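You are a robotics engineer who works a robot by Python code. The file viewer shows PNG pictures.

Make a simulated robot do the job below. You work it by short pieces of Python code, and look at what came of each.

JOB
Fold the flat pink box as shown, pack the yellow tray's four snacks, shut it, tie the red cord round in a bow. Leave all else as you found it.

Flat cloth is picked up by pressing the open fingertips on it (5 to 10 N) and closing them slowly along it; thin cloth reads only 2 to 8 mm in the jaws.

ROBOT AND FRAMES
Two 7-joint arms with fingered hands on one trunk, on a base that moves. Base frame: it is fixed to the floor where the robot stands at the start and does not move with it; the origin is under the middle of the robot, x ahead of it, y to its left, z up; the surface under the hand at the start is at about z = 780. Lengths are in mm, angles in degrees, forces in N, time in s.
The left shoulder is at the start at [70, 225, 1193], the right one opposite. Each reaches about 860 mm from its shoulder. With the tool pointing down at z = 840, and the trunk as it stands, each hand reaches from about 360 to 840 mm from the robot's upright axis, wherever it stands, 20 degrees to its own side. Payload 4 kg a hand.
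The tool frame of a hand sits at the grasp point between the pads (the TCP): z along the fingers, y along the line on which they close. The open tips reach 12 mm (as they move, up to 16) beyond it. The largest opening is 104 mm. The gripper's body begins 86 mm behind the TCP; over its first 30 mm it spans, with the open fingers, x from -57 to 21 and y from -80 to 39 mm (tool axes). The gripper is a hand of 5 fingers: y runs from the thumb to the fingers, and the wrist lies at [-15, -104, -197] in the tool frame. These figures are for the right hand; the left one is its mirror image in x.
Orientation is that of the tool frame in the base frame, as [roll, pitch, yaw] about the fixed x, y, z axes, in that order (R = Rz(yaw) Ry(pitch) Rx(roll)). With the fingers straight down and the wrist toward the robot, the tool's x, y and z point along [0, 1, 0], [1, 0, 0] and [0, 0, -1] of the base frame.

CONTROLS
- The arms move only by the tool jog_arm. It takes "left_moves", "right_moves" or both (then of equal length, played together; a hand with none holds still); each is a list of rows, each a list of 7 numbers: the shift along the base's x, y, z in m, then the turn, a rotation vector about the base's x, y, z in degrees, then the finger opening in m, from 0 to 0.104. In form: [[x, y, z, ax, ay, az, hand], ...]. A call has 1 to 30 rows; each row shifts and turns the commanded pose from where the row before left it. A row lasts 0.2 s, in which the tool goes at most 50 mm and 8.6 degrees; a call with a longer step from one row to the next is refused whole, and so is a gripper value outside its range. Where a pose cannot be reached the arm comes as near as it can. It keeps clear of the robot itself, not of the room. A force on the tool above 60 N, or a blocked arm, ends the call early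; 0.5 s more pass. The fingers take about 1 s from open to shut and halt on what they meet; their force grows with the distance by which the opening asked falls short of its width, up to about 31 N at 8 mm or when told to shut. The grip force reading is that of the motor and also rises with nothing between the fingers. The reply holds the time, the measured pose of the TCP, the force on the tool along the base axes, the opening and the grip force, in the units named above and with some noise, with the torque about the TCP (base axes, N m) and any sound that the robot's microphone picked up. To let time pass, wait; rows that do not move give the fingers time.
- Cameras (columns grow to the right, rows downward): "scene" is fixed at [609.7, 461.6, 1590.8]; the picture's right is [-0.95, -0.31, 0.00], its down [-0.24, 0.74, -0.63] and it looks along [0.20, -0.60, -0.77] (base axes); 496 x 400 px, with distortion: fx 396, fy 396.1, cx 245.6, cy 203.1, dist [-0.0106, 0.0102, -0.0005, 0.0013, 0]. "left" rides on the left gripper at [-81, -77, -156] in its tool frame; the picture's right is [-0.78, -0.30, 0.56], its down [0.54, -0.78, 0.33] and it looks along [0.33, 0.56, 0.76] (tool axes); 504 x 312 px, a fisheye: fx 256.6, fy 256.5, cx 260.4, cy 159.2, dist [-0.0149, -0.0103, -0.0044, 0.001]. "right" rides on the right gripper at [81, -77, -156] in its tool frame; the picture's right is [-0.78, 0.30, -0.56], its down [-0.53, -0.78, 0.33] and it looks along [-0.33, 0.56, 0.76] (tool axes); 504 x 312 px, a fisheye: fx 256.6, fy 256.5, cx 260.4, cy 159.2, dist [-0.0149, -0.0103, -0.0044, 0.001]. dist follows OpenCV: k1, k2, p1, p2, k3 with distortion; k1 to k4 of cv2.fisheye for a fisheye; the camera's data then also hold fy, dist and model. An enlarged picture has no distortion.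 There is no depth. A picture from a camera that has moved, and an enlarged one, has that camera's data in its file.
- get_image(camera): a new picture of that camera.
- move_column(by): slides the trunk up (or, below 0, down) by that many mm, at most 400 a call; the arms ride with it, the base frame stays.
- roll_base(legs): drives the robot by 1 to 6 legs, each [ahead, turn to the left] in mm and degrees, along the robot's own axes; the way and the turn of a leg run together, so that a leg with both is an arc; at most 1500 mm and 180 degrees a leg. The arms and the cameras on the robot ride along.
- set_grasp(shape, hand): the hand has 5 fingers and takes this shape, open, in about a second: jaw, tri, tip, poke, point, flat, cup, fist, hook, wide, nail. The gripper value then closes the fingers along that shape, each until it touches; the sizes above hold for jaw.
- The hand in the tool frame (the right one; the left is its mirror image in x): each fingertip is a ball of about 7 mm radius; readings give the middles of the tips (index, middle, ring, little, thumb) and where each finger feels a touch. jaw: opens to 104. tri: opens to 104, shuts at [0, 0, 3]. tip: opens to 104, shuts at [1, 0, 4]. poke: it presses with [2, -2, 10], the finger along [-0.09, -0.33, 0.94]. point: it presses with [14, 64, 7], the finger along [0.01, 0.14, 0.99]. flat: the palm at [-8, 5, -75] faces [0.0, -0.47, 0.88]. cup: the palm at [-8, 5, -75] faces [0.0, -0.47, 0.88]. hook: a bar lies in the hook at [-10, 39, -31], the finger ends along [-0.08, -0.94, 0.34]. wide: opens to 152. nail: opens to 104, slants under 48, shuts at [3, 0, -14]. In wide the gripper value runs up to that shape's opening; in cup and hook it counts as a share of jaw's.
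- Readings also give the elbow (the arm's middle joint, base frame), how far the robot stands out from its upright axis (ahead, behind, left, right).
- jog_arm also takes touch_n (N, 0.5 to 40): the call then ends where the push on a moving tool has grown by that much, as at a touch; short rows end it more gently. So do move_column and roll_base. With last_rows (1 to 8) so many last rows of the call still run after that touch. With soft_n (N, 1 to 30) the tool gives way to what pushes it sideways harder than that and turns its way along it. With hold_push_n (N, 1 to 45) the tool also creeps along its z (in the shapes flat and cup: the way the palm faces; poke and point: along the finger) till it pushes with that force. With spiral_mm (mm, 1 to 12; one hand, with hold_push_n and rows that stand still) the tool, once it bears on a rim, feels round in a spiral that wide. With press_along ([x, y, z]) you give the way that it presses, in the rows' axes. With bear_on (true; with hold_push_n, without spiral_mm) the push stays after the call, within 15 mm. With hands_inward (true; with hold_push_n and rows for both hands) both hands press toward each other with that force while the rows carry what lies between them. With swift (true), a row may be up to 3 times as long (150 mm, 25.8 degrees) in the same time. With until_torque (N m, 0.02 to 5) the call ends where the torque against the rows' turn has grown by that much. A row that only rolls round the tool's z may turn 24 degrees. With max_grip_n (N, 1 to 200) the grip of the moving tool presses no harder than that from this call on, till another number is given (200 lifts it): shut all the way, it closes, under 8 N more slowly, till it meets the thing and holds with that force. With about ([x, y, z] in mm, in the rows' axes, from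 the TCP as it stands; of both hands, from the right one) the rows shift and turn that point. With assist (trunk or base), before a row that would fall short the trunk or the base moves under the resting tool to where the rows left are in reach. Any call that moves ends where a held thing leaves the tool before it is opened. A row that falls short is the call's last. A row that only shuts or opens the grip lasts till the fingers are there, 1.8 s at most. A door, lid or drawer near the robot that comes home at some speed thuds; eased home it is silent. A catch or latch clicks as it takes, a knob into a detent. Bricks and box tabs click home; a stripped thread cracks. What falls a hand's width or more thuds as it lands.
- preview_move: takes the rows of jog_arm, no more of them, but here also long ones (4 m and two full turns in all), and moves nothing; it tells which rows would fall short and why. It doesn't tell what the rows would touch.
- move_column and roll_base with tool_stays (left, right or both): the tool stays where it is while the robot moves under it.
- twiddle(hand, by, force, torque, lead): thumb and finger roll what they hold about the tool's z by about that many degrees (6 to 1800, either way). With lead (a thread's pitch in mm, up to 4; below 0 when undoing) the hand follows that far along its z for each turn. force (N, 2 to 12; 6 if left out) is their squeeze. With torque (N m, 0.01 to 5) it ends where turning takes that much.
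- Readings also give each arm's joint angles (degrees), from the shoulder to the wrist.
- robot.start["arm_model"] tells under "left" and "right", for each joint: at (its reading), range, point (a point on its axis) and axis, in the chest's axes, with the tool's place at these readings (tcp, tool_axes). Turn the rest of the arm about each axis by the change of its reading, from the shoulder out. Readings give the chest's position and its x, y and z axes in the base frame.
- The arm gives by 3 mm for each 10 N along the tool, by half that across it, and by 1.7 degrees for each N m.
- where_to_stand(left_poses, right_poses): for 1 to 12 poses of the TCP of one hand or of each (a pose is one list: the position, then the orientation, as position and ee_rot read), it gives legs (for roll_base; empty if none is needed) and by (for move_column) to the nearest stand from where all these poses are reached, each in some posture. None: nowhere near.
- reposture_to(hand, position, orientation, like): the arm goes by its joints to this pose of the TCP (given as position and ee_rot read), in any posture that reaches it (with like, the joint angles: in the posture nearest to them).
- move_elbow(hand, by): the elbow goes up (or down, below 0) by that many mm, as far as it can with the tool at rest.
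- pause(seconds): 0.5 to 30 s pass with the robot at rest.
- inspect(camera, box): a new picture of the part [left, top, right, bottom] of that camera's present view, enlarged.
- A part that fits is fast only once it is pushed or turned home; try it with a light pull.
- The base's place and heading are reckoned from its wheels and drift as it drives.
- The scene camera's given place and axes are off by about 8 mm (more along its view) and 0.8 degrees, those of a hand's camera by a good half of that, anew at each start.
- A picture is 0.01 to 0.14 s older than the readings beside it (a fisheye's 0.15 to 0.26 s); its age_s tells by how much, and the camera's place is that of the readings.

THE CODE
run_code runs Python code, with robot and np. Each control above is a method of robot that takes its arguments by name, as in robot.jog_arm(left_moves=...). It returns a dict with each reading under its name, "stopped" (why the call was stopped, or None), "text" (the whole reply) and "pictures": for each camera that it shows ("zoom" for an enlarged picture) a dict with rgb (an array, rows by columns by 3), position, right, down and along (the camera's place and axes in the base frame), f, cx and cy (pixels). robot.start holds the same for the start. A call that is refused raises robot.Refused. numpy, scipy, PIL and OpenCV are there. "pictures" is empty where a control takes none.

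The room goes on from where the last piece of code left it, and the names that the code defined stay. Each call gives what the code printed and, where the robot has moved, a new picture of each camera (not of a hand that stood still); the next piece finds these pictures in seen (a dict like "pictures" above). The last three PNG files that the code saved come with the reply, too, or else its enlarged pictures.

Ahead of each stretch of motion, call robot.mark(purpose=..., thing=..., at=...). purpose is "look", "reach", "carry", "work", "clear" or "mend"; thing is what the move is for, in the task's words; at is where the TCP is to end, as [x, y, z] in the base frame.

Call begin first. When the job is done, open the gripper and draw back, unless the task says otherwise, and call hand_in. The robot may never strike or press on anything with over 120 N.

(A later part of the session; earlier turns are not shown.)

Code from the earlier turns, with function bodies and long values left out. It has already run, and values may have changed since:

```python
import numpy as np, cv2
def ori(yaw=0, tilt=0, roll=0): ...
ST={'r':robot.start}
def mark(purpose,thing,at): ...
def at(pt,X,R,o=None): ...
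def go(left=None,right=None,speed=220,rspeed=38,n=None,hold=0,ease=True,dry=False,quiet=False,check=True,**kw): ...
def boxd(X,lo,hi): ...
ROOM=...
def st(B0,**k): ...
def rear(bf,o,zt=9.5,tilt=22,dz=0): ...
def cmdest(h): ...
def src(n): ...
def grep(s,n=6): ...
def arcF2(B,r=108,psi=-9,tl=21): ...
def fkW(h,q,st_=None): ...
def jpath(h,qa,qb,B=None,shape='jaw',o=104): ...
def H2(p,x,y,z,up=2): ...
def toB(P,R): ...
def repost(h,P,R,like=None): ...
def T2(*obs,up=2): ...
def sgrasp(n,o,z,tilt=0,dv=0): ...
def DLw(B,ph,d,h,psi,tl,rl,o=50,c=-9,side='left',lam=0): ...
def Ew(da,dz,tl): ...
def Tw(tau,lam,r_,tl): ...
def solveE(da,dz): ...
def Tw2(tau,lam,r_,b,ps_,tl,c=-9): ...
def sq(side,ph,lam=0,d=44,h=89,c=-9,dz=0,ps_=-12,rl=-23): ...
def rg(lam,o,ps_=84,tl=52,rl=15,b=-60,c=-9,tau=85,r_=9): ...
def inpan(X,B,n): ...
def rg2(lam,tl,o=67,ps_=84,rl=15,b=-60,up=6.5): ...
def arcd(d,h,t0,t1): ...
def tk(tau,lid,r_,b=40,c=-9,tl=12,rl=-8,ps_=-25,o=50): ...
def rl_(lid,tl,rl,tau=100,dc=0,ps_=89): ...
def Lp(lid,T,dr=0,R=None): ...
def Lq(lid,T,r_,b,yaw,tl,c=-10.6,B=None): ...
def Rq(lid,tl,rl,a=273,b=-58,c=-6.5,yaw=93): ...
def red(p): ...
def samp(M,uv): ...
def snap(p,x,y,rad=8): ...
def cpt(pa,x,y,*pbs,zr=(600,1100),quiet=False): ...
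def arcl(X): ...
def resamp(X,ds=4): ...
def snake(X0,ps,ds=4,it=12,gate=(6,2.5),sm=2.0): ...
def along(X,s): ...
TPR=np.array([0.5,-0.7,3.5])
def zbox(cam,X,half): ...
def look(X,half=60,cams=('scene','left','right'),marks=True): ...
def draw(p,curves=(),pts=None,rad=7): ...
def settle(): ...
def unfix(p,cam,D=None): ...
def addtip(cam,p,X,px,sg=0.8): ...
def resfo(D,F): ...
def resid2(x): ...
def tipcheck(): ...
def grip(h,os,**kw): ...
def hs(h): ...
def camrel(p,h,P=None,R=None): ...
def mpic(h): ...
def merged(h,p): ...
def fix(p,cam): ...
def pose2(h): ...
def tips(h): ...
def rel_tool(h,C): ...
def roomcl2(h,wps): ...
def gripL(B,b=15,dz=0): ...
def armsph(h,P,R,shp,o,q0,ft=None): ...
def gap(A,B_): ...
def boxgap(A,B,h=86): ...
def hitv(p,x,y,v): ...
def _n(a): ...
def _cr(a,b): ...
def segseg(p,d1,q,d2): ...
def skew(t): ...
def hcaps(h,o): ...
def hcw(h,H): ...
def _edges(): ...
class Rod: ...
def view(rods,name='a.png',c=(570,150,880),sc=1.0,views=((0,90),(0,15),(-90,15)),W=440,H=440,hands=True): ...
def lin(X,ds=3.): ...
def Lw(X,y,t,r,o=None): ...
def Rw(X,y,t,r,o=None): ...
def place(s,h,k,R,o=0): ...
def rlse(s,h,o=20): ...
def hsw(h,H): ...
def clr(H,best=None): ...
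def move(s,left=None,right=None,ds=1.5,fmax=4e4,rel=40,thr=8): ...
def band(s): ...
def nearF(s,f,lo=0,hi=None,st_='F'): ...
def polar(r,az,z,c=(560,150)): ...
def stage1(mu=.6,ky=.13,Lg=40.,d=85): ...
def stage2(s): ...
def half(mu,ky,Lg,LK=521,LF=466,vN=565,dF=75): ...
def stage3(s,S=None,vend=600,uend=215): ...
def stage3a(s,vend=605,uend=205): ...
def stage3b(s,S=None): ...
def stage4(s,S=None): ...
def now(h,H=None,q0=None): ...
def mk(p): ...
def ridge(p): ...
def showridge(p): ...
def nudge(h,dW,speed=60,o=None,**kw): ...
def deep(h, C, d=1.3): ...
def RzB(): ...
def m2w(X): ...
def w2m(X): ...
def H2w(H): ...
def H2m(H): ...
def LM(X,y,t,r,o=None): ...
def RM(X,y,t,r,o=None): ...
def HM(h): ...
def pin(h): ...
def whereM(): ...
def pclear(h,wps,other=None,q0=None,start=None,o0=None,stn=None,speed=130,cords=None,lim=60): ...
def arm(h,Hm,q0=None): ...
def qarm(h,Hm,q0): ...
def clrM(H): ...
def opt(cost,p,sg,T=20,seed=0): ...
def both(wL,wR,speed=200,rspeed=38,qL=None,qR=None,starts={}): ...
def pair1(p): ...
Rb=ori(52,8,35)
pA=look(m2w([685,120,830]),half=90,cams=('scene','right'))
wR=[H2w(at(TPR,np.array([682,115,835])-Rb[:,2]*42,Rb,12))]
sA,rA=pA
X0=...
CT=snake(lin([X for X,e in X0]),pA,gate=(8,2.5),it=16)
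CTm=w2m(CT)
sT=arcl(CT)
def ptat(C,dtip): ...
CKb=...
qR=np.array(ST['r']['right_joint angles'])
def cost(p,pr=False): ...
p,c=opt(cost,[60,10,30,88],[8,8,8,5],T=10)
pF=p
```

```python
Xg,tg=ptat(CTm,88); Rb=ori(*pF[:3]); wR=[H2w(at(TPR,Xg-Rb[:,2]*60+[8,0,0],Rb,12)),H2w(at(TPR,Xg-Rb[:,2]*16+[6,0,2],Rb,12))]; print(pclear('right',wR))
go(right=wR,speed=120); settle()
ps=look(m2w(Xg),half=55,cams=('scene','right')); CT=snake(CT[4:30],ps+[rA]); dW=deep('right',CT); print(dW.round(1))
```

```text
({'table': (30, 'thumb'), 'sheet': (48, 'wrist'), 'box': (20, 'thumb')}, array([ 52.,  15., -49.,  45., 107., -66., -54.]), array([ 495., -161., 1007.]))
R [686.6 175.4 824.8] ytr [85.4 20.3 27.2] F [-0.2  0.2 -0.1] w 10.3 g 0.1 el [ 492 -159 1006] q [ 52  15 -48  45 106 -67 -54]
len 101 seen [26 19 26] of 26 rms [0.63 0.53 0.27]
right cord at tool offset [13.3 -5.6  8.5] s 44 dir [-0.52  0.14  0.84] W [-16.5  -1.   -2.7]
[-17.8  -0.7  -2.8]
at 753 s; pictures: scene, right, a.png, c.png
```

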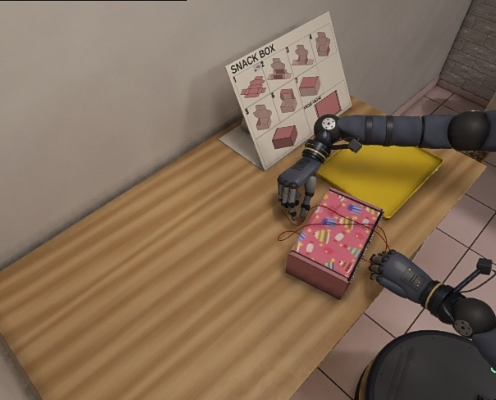

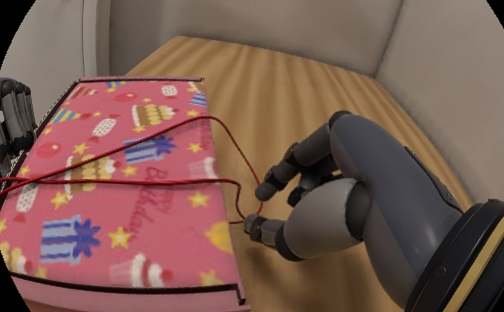

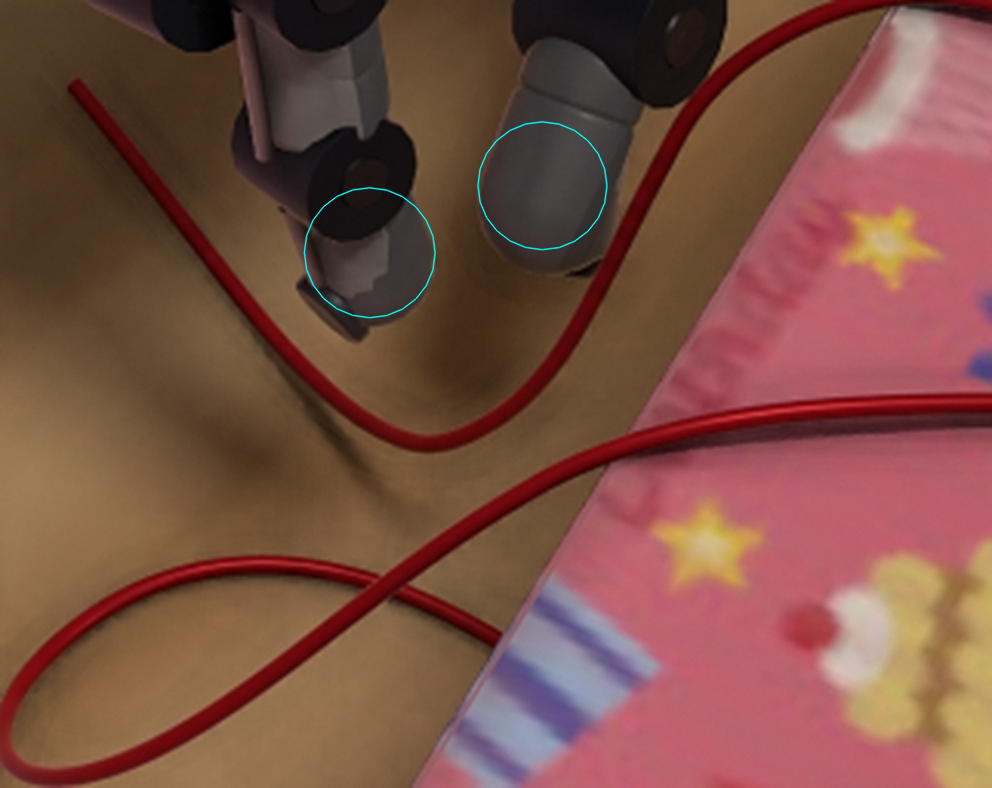

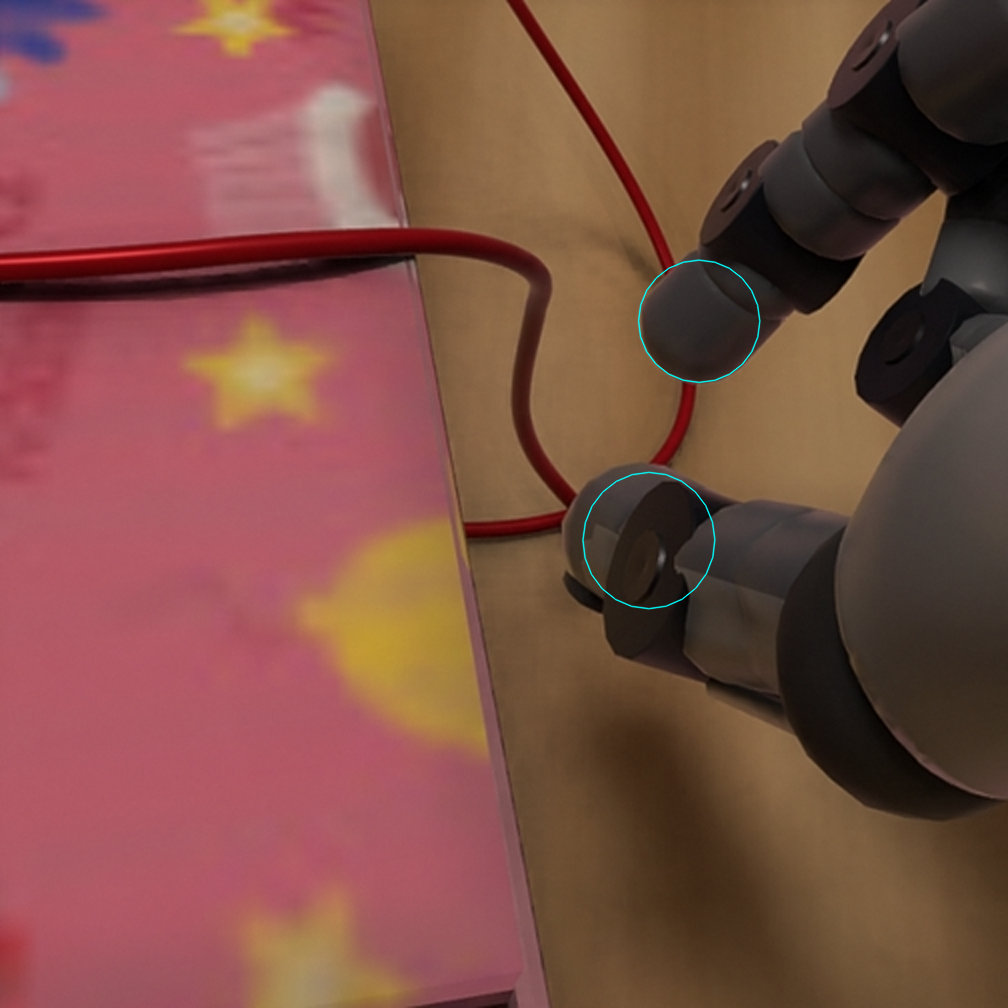

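```python
for n in ['look','deep','nudge','grip','go','LM','pin','whereM','mark','settle','snake','T2','H2']:
    try:
        print(src(n))
    except Exception as e: print(n,e)
whereM()
```

```text
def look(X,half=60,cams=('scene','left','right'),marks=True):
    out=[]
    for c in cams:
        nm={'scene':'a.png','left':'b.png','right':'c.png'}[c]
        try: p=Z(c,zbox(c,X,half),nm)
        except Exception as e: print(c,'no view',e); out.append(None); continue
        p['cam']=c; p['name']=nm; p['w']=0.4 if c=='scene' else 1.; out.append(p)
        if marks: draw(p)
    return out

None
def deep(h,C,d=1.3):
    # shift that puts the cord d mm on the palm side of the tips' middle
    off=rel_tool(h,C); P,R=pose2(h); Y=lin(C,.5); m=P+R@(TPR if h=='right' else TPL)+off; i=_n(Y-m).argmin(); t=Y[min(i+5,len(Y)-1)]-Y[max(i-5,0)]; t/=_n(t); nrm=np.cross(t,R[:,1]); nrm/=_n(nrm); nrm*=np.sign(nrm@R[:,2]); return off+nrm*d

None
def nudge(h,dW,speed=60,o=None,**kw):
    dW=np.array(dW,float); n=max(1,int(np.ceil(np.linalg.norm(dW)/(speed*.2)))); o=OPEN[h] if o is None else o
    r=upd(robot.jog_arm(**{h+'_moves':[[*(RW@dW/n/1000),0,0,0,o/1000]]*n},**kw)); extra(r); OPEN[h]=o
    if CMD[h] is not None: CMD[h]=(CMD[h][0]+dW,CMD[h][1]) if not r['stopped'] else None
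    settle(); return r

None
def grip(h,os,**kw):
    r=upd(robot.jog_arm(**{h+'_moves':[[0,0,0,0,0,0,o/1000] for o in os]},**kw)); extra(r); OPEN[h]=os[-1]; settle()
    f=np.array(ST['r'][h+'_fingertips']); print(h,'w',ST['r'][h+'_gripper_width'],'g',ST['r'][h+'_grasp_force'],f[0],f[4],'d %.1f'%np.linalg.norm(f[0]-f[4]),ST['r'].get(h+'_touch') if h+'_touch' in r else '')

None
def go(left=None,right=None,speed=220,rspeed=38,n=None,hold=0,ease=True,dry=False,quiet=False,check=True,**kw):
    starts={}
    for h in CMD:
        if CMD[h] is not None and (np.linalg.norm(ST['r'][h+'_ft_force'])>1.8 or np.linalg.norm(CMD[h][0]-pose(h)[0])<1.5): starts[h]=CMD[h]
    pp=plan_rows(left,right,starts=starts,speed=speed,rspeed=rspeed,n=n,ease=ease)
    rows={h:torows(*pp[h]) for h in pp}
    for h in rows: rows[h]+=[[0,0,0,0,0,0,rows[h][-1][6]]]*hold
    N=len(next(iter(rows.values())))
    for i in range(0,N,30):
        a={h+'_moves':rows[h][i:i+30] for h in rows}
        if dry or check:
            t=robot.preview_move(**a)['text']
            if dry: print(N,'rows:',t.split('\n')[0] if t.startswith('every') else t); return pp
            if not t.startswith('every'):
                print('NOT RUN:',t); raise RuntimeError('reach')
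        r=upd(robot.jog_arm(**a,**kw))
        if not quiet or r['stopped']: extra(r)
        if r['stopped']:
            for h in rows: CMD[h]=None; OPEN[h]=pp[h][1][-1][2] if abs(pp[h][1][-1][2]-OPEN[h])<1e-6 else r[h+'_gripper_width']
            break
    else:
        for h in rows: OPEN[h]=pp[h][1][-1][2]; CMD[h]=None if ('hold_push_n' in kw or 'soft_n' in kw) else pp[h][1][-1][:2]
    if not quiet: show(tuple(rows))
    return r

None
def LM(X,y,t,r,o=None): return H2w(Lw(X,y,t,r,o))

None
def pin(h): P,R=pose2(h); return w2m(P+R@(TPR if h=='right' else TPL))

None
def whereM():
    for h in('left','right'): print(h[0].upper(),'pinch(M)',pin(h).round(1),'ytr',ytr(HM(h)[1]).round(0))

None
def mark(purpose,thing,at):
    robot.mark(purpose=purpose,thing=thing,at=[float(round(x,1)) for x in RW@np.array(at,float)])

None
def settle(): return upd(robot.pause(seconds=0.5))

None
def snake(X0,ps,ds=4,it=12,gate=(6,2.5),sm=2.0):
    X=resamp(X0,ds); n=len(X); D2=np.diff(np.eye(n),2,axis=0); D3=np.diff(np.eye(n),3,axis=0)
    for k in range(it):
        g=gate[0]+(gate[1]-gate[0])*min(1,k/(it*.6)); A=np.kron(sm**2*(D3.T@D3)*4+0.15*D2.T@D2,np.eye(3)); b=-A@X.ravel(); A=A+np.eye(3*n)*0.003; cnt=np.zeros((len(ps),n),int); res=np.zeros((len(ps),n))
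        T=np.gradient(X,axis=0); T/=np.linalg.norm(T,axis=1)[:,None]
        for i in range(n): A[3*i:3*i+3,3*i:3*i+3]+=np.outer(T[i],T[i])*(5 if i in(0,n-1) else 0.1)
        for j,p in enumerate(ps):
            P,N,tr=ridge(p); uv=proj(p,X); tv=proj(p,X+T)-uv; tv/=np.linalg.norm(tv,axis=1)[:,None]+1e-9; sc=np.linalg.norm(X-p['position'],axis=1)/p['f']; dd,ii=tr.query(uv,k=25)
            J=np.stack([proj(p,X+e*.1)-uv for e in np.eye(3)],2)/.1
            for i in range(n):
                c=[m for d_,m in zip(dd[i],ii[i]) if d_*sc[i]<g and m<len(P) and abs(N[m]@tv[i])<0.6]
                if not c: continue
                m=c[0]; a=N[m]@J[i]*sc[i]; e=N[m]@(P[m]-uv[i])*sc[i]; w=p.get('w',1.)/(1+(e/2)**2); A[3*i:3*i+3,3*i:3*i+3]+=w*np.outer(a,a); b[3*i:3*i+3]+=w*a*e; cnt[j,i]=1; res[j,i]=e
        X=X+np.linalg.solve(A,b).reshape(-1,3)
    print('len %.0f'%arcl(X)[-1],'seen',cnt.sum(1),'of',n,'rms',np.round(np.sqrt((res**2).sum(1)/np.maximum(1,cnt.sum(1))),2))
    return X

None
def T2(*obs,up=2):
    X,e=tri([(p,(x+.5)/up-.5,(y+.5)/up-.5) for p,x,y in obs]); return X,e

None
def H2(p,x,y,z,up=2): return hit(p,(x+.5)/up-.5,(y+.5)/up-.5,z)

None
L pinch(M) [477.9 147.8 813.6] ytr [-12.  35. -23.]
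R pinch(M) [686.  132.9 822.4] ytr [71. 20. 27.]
at 753 s; pictures: none, as the robot has not moved
```

```python
print(Xg, w2m(Xg) if True else '')
ps=look(m2w(np.array([674.4,141.7,805.6])),70)
print(deep('right',CT))
for n in ['both','pclear','clrM','half','stage3a','stage3b','stage4','Rod','polar','place','band','view']:
    try:
        src(n)
    except Exception as e: print(n,e)
```

```text
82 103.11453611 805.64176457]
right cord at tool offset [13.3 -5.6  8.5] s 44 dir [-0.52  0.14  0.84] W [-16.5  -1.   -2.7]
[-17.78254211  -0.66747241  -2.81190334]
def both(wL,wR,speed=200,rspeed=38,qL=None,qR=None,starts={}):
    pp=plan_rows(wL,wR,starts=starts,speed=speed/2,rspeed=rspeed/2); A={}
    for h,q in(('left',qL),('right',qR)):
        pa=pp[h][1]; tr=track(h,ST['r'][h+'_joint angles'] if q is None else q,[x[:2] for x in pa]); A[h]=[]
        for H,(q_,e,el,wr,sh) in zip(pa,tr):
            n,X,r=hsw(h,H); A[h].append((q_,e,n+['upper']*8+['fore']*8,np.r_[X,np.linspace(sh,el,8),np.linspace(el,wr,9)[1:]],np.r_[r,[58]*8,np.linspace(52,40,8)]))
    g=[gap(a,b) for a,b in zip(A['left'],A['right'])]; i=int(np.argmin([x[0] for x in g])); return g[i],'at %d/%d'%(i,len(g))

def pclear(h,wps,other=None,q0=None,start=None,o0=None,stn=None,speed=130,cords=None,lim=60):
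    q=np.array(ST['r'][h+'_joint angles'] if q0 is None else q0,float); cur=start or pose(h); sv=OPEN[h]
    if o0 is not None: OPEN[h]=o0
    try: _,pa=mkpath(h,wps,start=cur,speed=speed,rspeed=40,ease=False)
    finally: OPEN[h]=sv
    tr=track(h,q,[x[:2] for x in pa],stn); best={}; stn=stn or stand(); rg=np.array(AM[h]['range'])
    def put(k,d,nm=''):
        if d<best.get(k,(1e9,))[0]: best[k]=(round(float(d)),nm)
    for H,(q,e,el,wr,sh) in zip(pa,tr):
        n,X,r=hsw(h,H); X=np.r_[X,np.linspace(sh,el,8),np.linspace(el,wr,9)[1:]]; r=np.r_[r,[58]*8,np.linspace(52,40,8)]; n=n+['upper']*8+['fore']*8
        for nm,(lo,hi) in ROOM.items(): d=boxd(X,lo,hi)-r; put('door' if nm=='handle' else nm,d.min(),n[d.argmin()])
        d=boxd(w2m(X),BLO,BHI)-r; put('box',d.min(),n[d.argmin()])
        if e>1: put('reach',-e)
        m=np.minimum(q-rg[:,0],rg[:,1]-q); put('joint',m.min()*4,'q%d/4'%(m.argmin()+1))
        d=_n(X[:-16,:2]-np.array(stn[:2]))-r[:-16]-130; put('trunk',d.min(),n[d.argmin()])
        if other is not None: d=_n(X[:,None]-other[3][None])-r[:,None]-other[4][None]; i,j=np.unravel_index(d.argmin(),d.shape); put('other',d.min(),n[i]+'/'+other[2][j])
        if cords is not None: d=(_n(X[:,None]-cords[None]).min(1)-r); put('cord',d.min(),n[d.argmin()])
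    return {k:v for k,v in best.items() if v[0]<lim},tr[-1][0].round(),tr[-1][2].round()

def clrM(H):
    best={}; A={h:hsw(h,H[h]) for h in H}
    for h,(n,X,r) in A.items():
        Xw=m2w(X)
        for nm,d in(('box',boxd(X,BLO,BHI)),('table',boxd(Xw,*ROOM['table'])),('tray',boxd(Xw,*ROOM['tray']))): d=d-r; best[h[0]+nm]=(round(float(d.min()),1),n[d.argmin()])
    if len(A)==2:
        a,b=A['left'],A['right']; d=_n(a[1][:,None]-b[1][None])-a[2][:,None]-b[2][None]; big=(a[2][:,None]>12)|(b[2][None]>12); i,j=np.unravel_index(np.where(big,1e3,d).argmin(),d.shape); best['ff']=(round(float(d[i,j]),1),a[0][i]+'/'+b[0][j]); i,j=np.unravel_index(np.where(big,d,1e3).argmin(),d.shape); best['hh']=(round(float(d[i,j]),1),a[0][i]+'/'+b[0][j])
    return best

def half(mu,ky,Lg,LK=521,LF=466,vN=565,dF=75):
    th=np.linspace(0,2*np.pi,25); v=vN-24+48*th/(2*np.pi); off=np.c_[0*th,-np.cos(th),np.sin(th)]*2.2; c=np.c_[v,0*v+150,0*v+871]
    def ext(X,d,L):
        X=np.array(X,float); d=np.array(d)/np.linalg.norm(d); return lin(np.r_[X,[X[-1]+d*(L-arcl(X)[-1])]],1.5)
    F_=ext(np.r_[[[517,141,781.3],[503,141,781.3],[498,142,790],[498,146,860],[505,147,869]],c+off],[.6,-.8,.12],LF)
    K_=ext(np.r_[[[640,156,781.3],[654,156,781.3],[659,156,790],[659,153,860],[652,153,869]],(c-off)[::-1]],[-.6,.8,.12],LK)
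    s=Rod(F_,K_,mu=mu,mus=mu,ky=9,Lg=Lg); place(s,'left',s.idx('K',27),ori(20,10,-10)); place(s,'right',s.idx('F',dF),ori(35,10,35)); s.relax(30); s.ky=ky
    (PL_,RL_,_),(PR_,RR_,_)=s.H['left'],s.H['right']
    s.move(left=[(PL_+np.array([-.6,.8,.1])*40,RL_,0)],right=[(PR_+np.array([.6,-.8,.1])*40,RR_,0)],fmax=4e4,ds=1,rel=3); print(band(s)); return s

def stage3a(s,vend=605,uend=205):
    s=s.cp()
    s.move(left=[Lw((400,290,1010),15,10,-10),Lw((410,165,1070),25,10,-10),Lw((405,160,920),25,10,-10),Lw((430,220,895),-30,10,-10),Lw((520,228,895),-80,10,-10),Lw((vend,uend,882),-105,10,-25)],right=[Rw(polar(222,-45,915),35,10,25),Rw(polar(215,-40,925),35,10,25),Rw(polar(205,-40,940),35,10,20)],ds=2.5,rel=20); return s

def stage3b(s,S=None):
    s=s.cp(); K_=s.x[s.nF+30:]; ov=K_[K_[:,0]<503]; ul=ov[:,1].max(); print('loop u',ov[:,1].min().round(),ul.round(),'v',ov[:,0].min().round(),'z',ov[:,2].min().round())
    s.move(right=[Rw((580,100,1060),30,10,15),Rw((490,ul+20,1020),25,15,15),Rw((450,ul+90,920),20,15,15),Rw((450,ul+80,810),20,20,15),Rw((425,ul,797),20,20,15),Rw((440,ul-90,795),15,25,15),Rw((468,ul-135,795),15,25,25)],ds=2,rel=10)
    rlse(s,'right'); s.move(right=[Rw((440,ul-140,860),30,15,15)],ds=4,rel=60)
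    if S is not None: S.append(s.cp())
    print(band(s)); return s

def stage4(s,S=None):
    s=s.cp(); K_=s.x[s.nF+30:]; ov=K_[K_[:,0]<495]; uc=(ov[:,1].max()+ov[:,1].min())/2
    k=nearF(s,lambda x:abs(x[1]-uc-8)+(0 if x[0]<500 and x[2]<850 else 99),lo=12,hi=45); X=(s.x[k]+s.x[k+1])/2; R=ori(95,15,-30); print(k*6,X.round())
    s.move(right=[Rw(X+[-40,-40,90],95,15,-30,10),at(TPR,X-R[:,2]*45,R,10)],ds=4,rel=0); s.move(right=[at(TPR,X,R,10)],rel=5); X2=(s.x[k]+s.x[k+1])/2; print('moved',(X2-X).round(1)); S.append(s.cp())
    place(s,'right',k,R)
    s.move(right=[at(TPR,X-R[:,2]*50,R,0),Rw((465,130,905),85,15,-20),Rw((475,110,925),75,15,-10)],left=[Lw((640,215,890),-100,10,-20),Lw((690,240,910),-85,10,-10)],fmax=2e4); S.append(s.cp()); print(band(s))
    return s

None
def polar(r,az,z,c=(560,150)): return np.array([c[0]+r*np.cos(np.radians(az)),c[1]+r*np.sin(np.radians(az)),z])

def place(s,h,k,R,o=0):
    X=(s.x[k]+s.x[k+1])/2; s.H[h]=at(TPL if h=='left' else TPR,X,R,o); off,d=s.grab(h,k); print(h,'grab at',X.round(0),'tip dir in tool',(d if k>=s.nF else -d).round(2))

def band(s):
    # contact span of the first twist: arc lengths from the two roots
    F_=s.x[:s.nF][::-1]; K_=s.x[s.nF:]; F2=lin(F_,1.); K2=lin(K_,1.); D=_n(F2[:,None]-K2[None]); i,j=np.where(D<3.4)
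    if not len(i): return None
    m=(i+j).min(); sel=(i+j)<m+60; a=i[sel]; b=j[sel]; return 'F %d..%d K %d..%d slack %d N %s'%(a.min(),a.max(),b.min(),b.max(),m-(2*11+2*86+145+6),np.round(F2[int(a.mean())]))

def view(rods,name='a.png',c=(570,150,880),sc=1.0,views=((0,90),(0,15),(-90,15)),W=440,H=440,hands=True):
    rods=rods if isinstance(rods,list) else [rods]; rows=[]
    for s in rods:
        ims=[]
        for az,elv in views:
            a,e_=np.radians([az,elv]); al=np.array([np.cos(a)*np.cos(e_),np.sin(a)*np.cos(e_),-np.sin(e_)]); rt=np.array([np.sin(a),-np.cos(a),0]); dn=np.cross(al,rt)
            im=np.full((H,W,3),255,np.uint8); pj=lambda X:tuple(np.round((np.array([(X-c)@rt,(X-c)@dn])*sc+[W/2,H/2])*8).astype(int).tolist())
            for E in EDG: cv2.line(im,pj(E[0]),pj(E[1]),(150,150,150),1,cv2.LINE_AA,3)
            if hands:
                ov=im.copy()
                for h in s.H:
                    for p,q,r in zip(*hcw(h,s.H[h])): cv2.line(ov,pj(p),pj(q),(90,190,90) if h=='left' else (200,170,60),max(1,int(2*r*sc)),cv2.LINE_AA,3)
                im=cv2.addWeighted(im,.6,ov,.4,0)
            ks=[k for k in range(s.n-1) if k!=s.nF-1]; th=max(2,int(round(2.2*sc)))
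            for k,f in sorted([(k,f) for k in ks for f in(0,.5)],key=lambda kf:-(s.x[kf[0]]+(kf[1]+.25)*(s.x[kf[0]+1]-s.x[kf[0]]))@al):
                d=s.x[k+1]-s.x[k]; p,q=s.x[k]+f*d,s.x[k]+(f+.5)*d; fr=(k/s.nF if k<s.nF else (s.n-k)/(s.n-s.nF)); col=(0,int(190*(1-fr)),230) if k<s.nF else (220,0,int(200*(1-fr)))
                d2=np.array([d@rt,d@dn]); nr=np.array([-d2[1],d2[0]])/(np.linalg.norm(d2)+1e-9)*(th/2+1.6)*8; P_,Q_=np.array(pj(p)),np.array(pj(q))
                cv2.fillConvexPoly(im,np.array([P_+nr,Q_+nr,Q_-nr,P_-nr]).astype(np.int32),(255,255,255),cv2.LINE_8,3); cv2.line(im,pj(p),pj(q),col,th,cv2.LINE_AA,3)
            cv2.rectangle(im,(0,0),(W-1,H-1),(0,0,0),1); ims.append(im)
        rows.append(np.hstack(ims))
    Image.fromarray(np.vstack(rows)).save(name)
at 753 s; pictures: a.png, b.png, c.png
```

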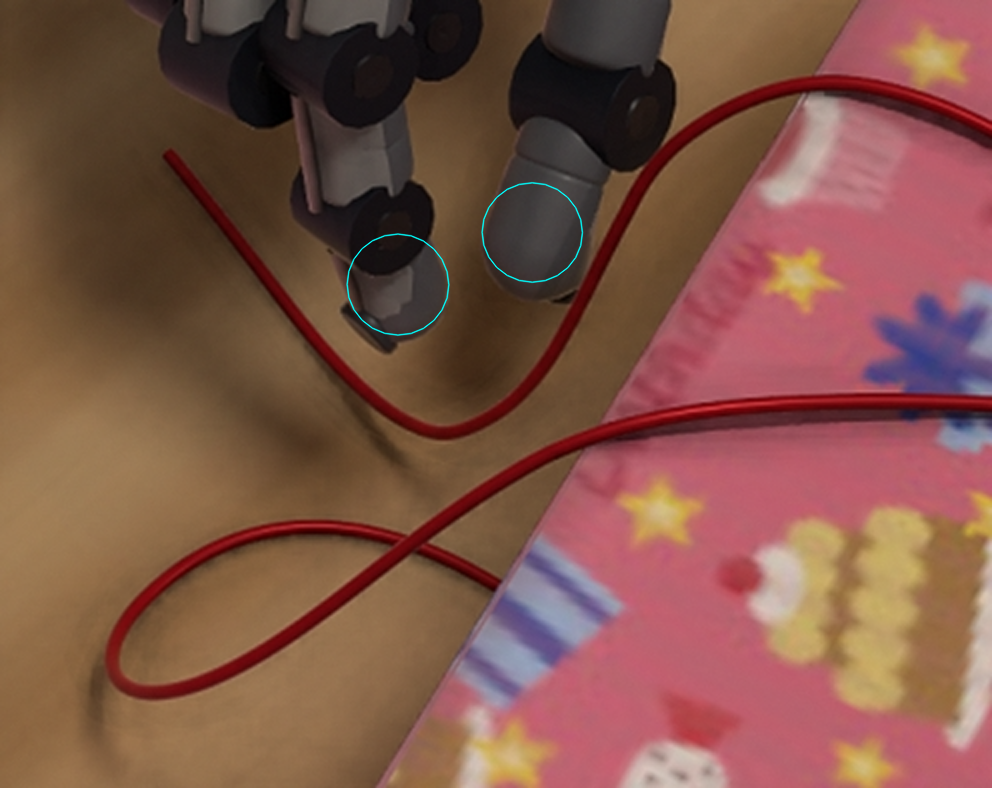

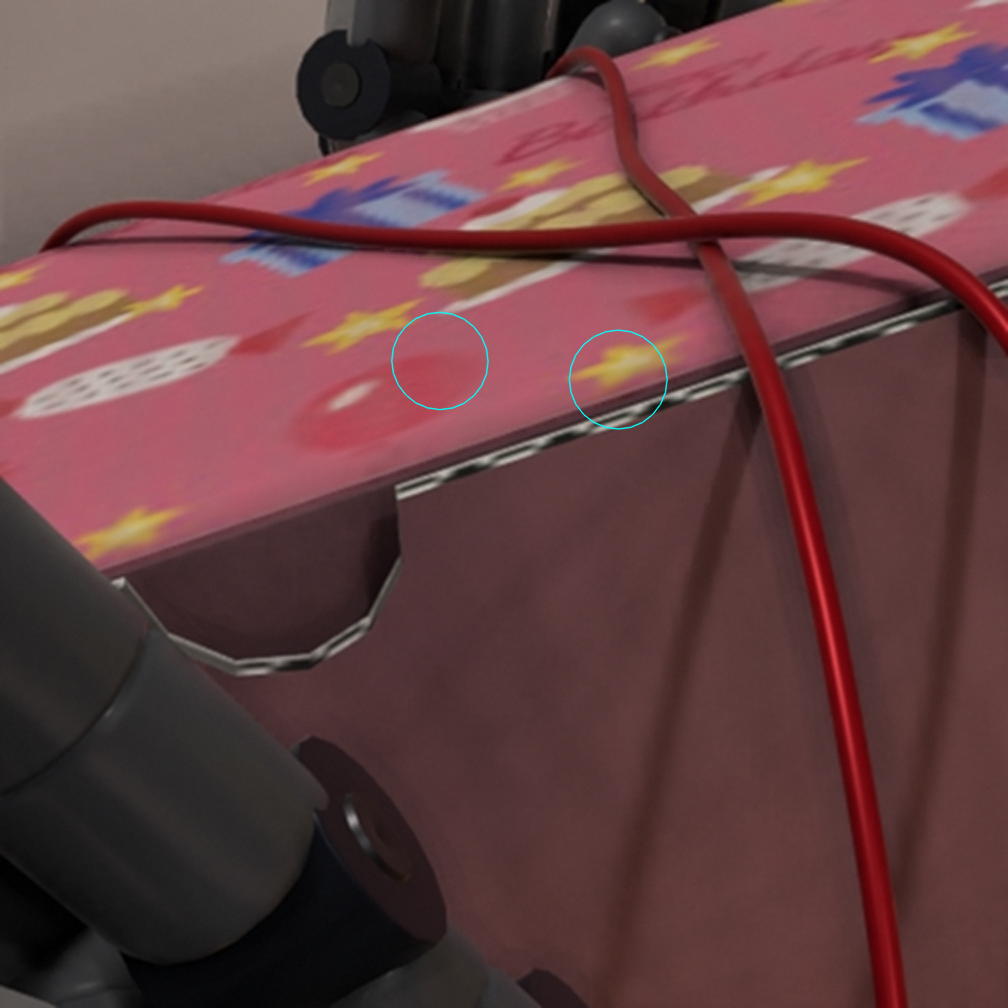

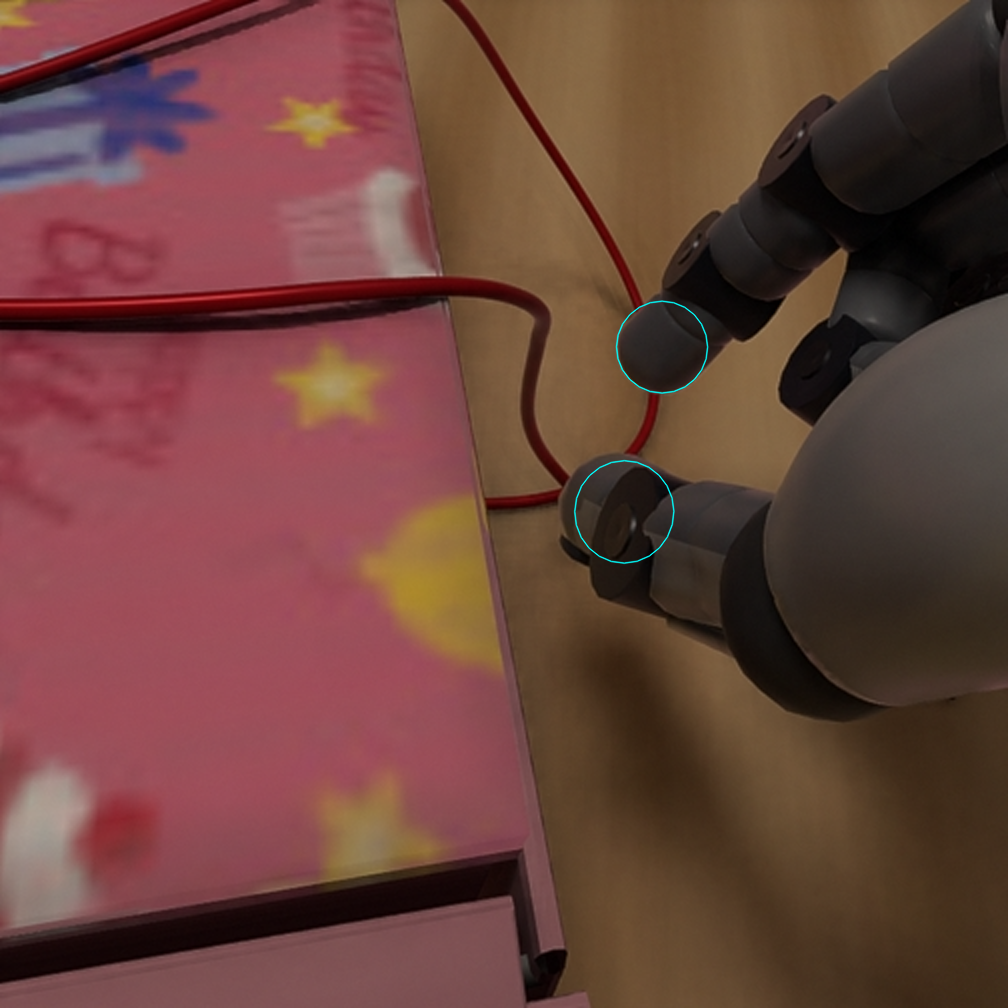

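```python
CT=snake(CT,[ps[0],ps[2]],gate=(4,2.5))
print(w2m(CT).round(0)[::2])
P,R=pose2('right'); m=P+R@TPR
for d in (80,88,95,103):
    X=ptat(CT,d); X=X[0] if isinstance(X,tuple) else X
    print(d,w2m(X).round(1),(X-m).round(1))
src('ptat'); src('rel_tool')
```

```text
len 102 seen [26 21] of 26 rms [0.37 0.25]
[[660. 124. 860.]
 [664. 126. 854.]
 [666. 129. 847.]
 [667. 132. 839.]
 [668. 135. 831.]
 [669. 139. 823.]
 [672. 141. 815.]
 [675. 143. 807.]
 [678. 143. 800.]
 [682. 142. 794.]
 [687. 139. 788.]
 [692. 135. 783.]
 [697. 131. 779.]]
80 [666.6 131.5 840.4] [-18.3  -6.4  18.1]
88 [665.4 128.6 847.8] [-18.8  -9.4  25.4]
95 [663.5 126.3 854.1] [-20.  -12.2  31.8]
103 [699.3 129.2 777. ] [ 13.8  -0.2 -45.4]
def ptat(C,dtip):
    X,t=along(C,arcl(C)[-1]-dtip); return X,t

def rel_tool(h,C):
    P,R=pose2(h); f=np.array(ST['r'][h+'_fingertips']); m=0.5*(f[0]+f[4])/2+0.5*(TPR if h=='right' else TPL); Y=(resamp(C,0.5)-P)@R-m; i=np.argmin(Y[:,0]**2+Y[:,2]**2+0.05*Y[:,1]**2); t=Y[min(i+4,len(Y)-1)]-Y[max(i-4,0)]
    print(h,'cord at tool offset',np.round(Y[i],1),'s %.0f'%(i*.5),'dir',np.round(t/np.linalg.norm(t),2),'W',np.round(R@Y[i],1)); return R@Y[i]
at 753 s; pictures: none, as the robot has not moved
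```

```python
Y=lin(CT,.5); i=np.argmin(abs(w2m(Y)[:,2]-809)); X=Y[i]; t=Y[i+5]-Y[i-5]; t/=_n(t)
nrm=np.cross(t,R[:,1]); nrm/=_n(nrm); nrm*=np.sign(nrm@R[:,2])
f=np.array(ST['r']['right_fingertips']); m=P+R@(0.25*(f[0]+f[4])+0.5*TPR)
d=X-m+1.3*nrm; print(d.round(1), w2m(X))
print(clrM({'right':H2m((P+d,R,12))}))
mark('reach','red cord',P+d); nudge('right',d,speed=45)
ps=look(X,45,cams=('scene','right'))
```

```text
[-15.6   6.6 -13.8] [673.81078101 142.86453228 808.95975887]
{'rbox': (7.8, 'thumb'), 'rtable': (17.3, 'thumb'), 'rtray': (83.7, 'cuff')}
at 754 s; pictures: scene, right, a.png, c.png
```

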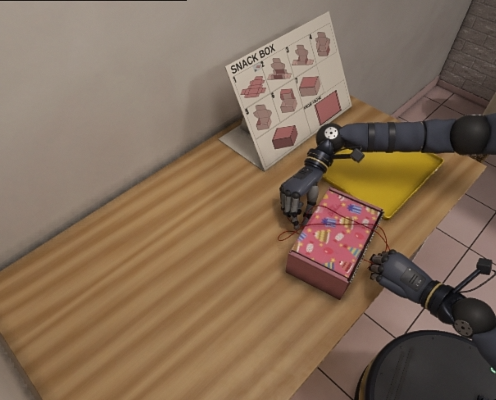

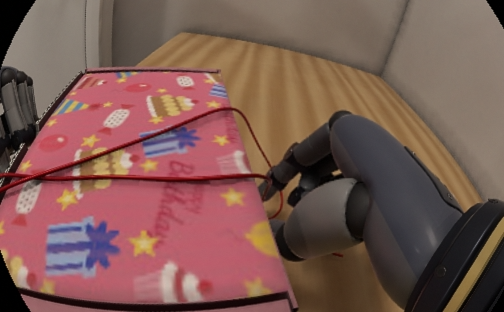

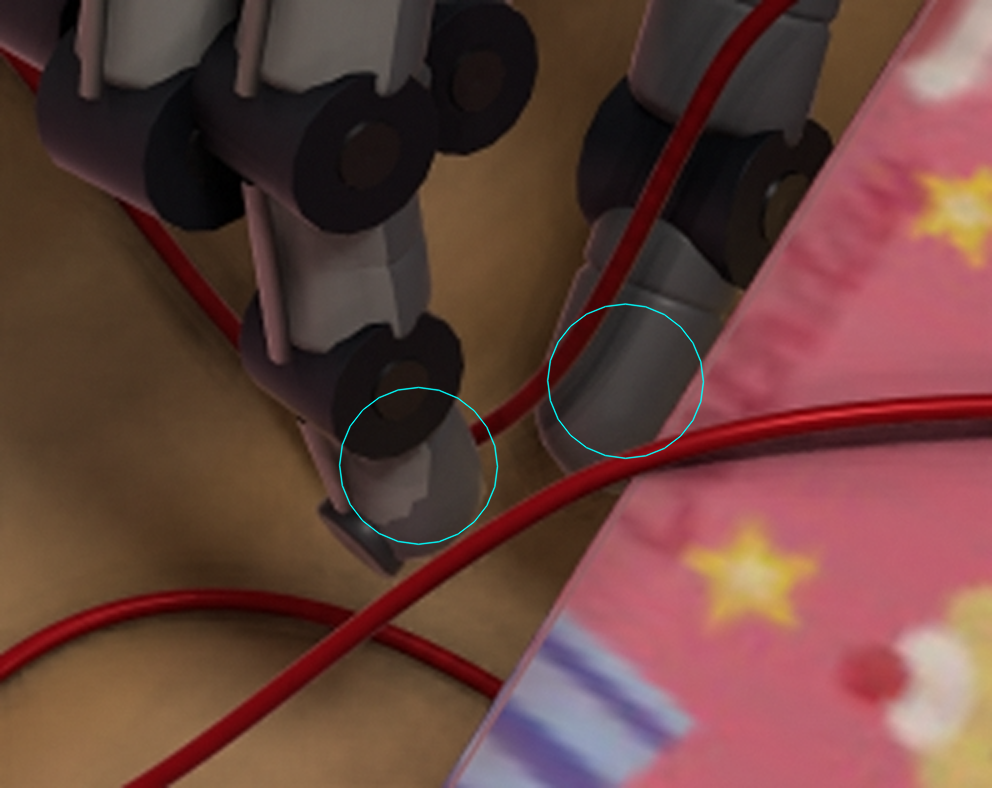

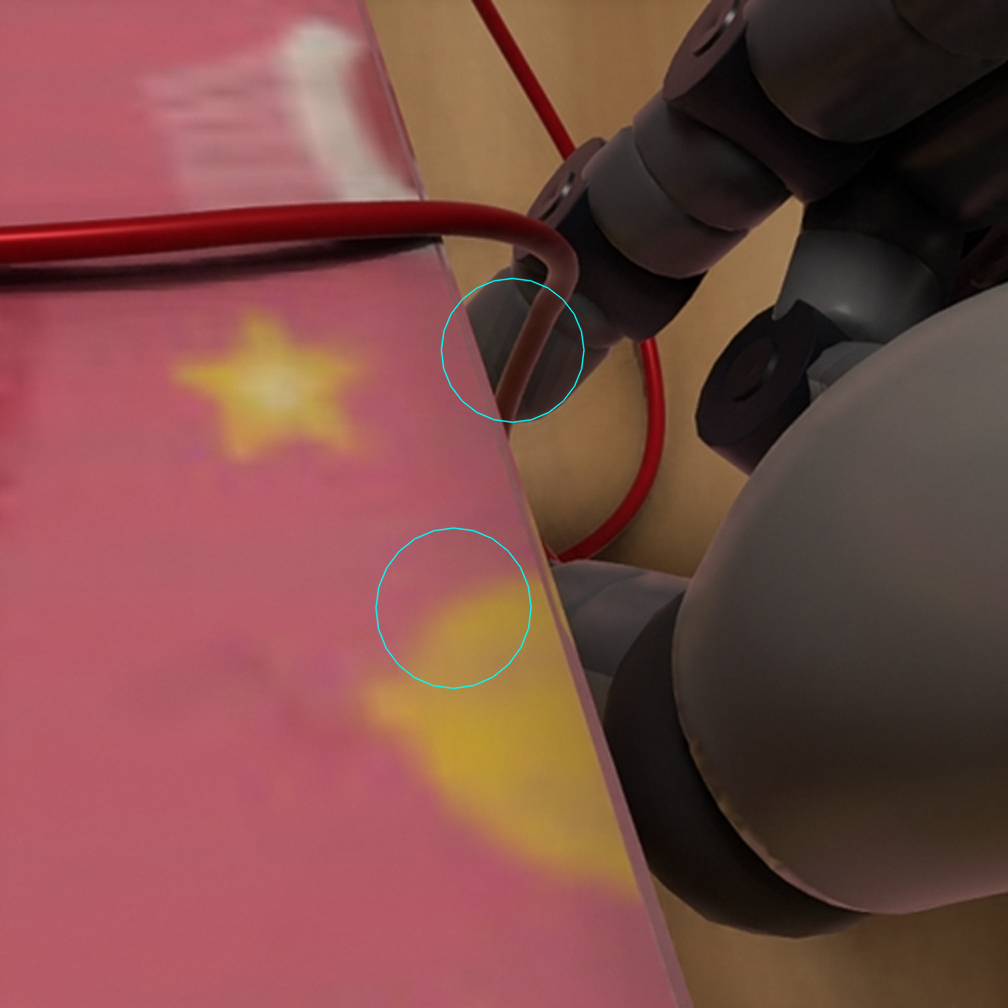

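```python
d=deep('right',CT); print(d)
if _n(d)>1.5: nudge('right',d,speed=30)
grip('right',[7,3,0,0],max_grip_n=4)
ps=look(X,45,cams=('scene','right'))
```

```text
right cord at tool offset [-1.6 -0.  -1.8] s 56 dir [-0.68  0.04  0.73] W [ 2.1 -0.8  0.7]
[ 0.94064522 -0.38853705  0.44202033]
  >>  Lmean [ 0.1  -0.23  0.12] | Rmean [0.08 0.03 0.15]
right w 10.0 g 4.3 [2.7 7.6 1.7] [ 0.8 -6.6  0.8] d 14.4
at 756 s; pictures: scene, a.png, c.png
```

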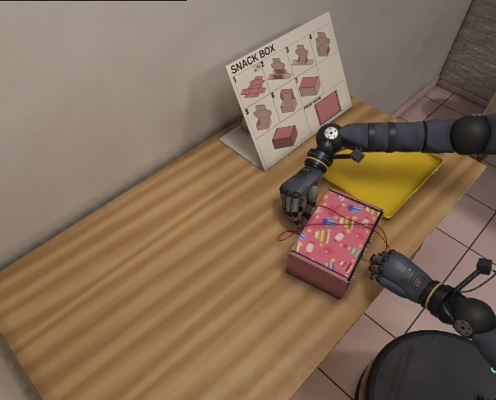

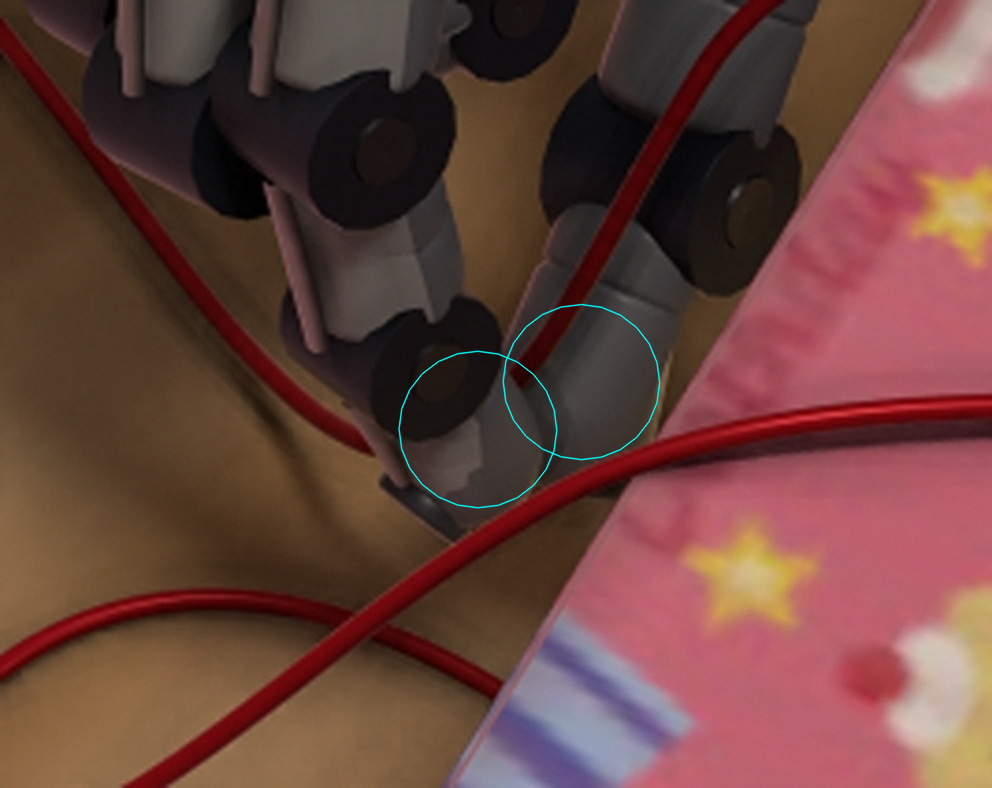

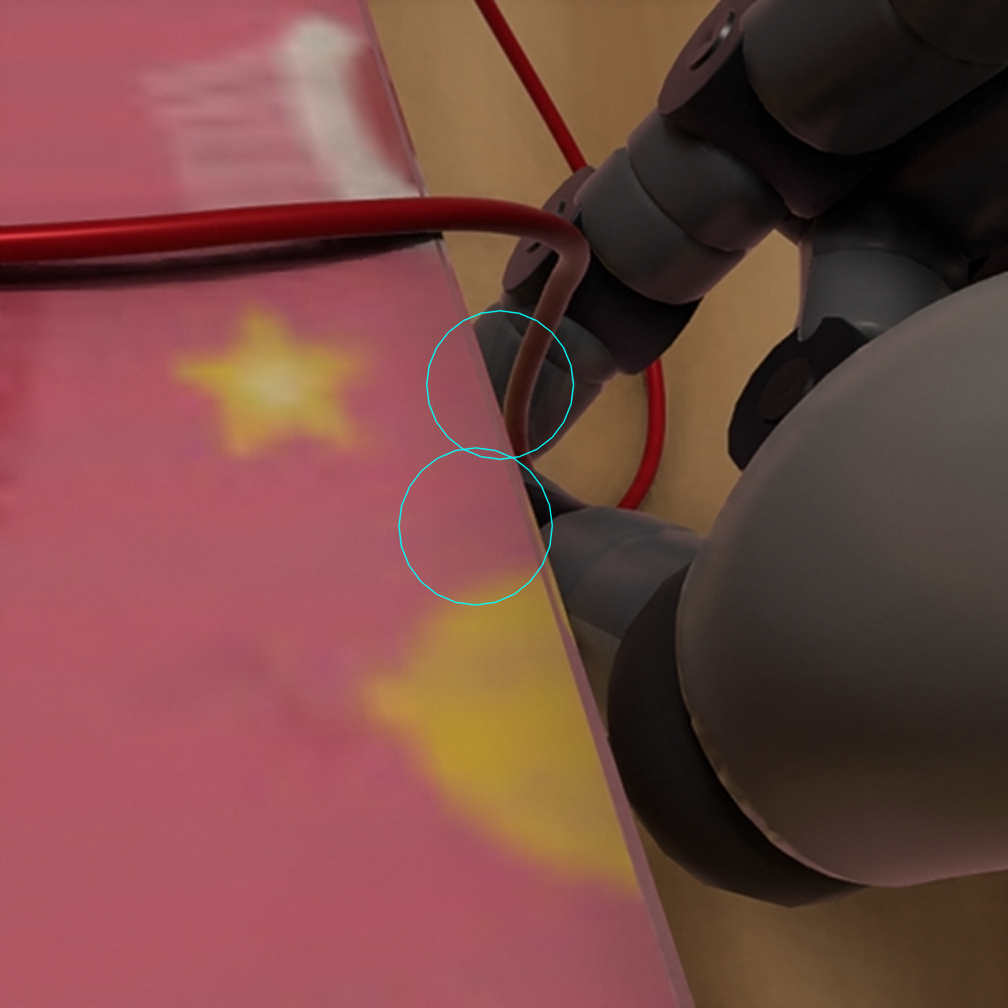

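```python
wL=[LM((468,172,832),-14,30,-20,0),LM((470,200,888),-18,18,-12,0),LM(polar(180,115,895),-15,12,-10,0)]
wR=[RM((693,122,832),66,18,27,0),RM((695,80,885),56,14,25,0),RM(polar(170,-35,895),48,10,25,0)]
print(pclear('left',wL)); print(pclear('right',wR)); print(both(wL,wR))
go(wL,wR,speed=100,dry=True);
wL2=wL+[LM(polar(260,120,900),0,10,-10,0),LM(polar(320,125,905),10,10,-10,0)]
wR2=wR+[RM(polar(195,-50,898),45,10,25,0),RM(polar(260,-55,900),45,10,25,0)]
print(pclear('left',wL2)); print(pclear('right',wR2))
src('Lw'); src('mkpath'); src('plan_rows')
```

```text
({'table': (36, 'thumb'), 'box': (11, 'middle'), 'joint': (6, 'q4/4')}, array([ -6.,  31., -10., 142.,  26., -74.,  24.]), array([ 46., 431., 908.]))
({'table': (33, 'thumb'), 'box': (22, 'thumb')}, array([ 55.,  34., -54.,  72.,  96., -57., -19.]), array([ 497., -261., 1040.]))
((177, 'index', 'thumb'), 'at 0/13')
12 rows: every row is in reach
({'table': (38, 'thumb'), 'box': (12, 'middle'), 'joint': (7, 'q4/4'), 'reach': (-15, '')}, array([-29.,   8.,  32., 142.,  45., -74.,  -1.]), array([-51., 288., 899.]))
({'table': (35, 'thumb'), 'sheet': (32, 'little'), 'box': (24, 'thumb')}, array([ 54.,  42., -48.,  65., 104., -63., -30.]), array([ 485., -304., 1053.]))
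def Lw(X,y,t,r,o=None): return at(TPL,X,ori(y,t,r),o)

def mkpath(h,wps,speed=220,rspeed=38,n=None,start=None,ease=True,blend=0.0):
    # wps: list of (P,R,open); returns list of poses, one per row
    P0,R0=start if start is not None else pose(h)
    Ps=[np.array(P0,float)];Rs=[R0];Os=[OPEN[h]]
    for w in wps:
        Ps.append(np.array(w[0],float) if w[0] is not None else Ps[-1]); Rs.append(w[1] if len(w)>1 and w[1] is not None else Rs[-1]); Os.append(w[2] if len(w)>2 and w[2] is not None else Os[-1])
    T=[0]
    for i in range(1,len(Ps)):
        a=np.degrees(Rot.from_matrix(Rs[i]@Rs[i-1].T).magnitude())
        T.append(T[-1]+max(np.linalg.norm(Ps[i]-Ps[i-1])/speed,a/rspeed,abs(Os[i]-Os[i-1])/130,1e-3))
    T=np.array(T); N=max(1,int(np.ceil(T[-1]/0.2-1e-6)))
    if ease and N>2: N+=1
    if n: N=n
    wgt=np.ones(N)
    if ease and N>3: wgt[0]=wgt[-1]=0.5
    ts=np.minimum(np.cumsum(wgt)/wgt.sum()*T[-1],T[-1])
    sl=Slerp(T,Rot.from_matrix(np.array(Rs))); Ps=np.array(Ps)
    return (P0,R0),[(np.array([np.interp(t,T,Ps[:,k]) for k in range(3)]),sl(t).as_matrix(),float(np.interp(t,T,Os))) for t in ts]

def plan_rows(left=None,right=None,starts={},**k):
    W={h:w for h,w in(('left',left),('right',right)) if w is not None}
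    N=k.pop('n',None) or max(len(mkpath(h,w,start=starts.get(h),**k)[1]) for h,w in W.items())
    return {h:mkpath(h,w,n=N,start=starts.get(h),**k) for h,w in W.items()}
at 756 s; pictures: scene
```

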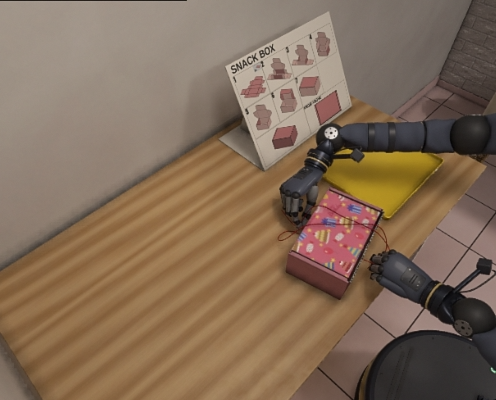

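```python
mark('work','red cord',wL[-1][0])
r=go(wL,wR,speed=90,rspeed=25); settle(); whereM()
ps=look(m2w(np.array([570,150,860])),170,marks=False)
```

```text
L [441.7 300.  898.9] ytr [ -0.3  12.  -10. ] F [0.3 0.5 0.4] w 0.1 g 4.2 el [ 46 443 918] q [ -6  34 -11 142  26 -72  26]
R [720.6 100.  898.1] ytr [63.3  9.7 24.8] F [-0.6 -0.2  0.8] w 10.0 g 4.4 el [ 498 -260 1045] q [ 55  33 -53  71  96 -57 -20]
L pinch(M) [482.2 313.8 895. ] ytr [-15.  12. -10.]
R pinch(M) [699.7  52.1 895.3] ytr [49. 10. 25.]
at 760 s; pictures: scene, right, left, a.png, b.png, c.png
```

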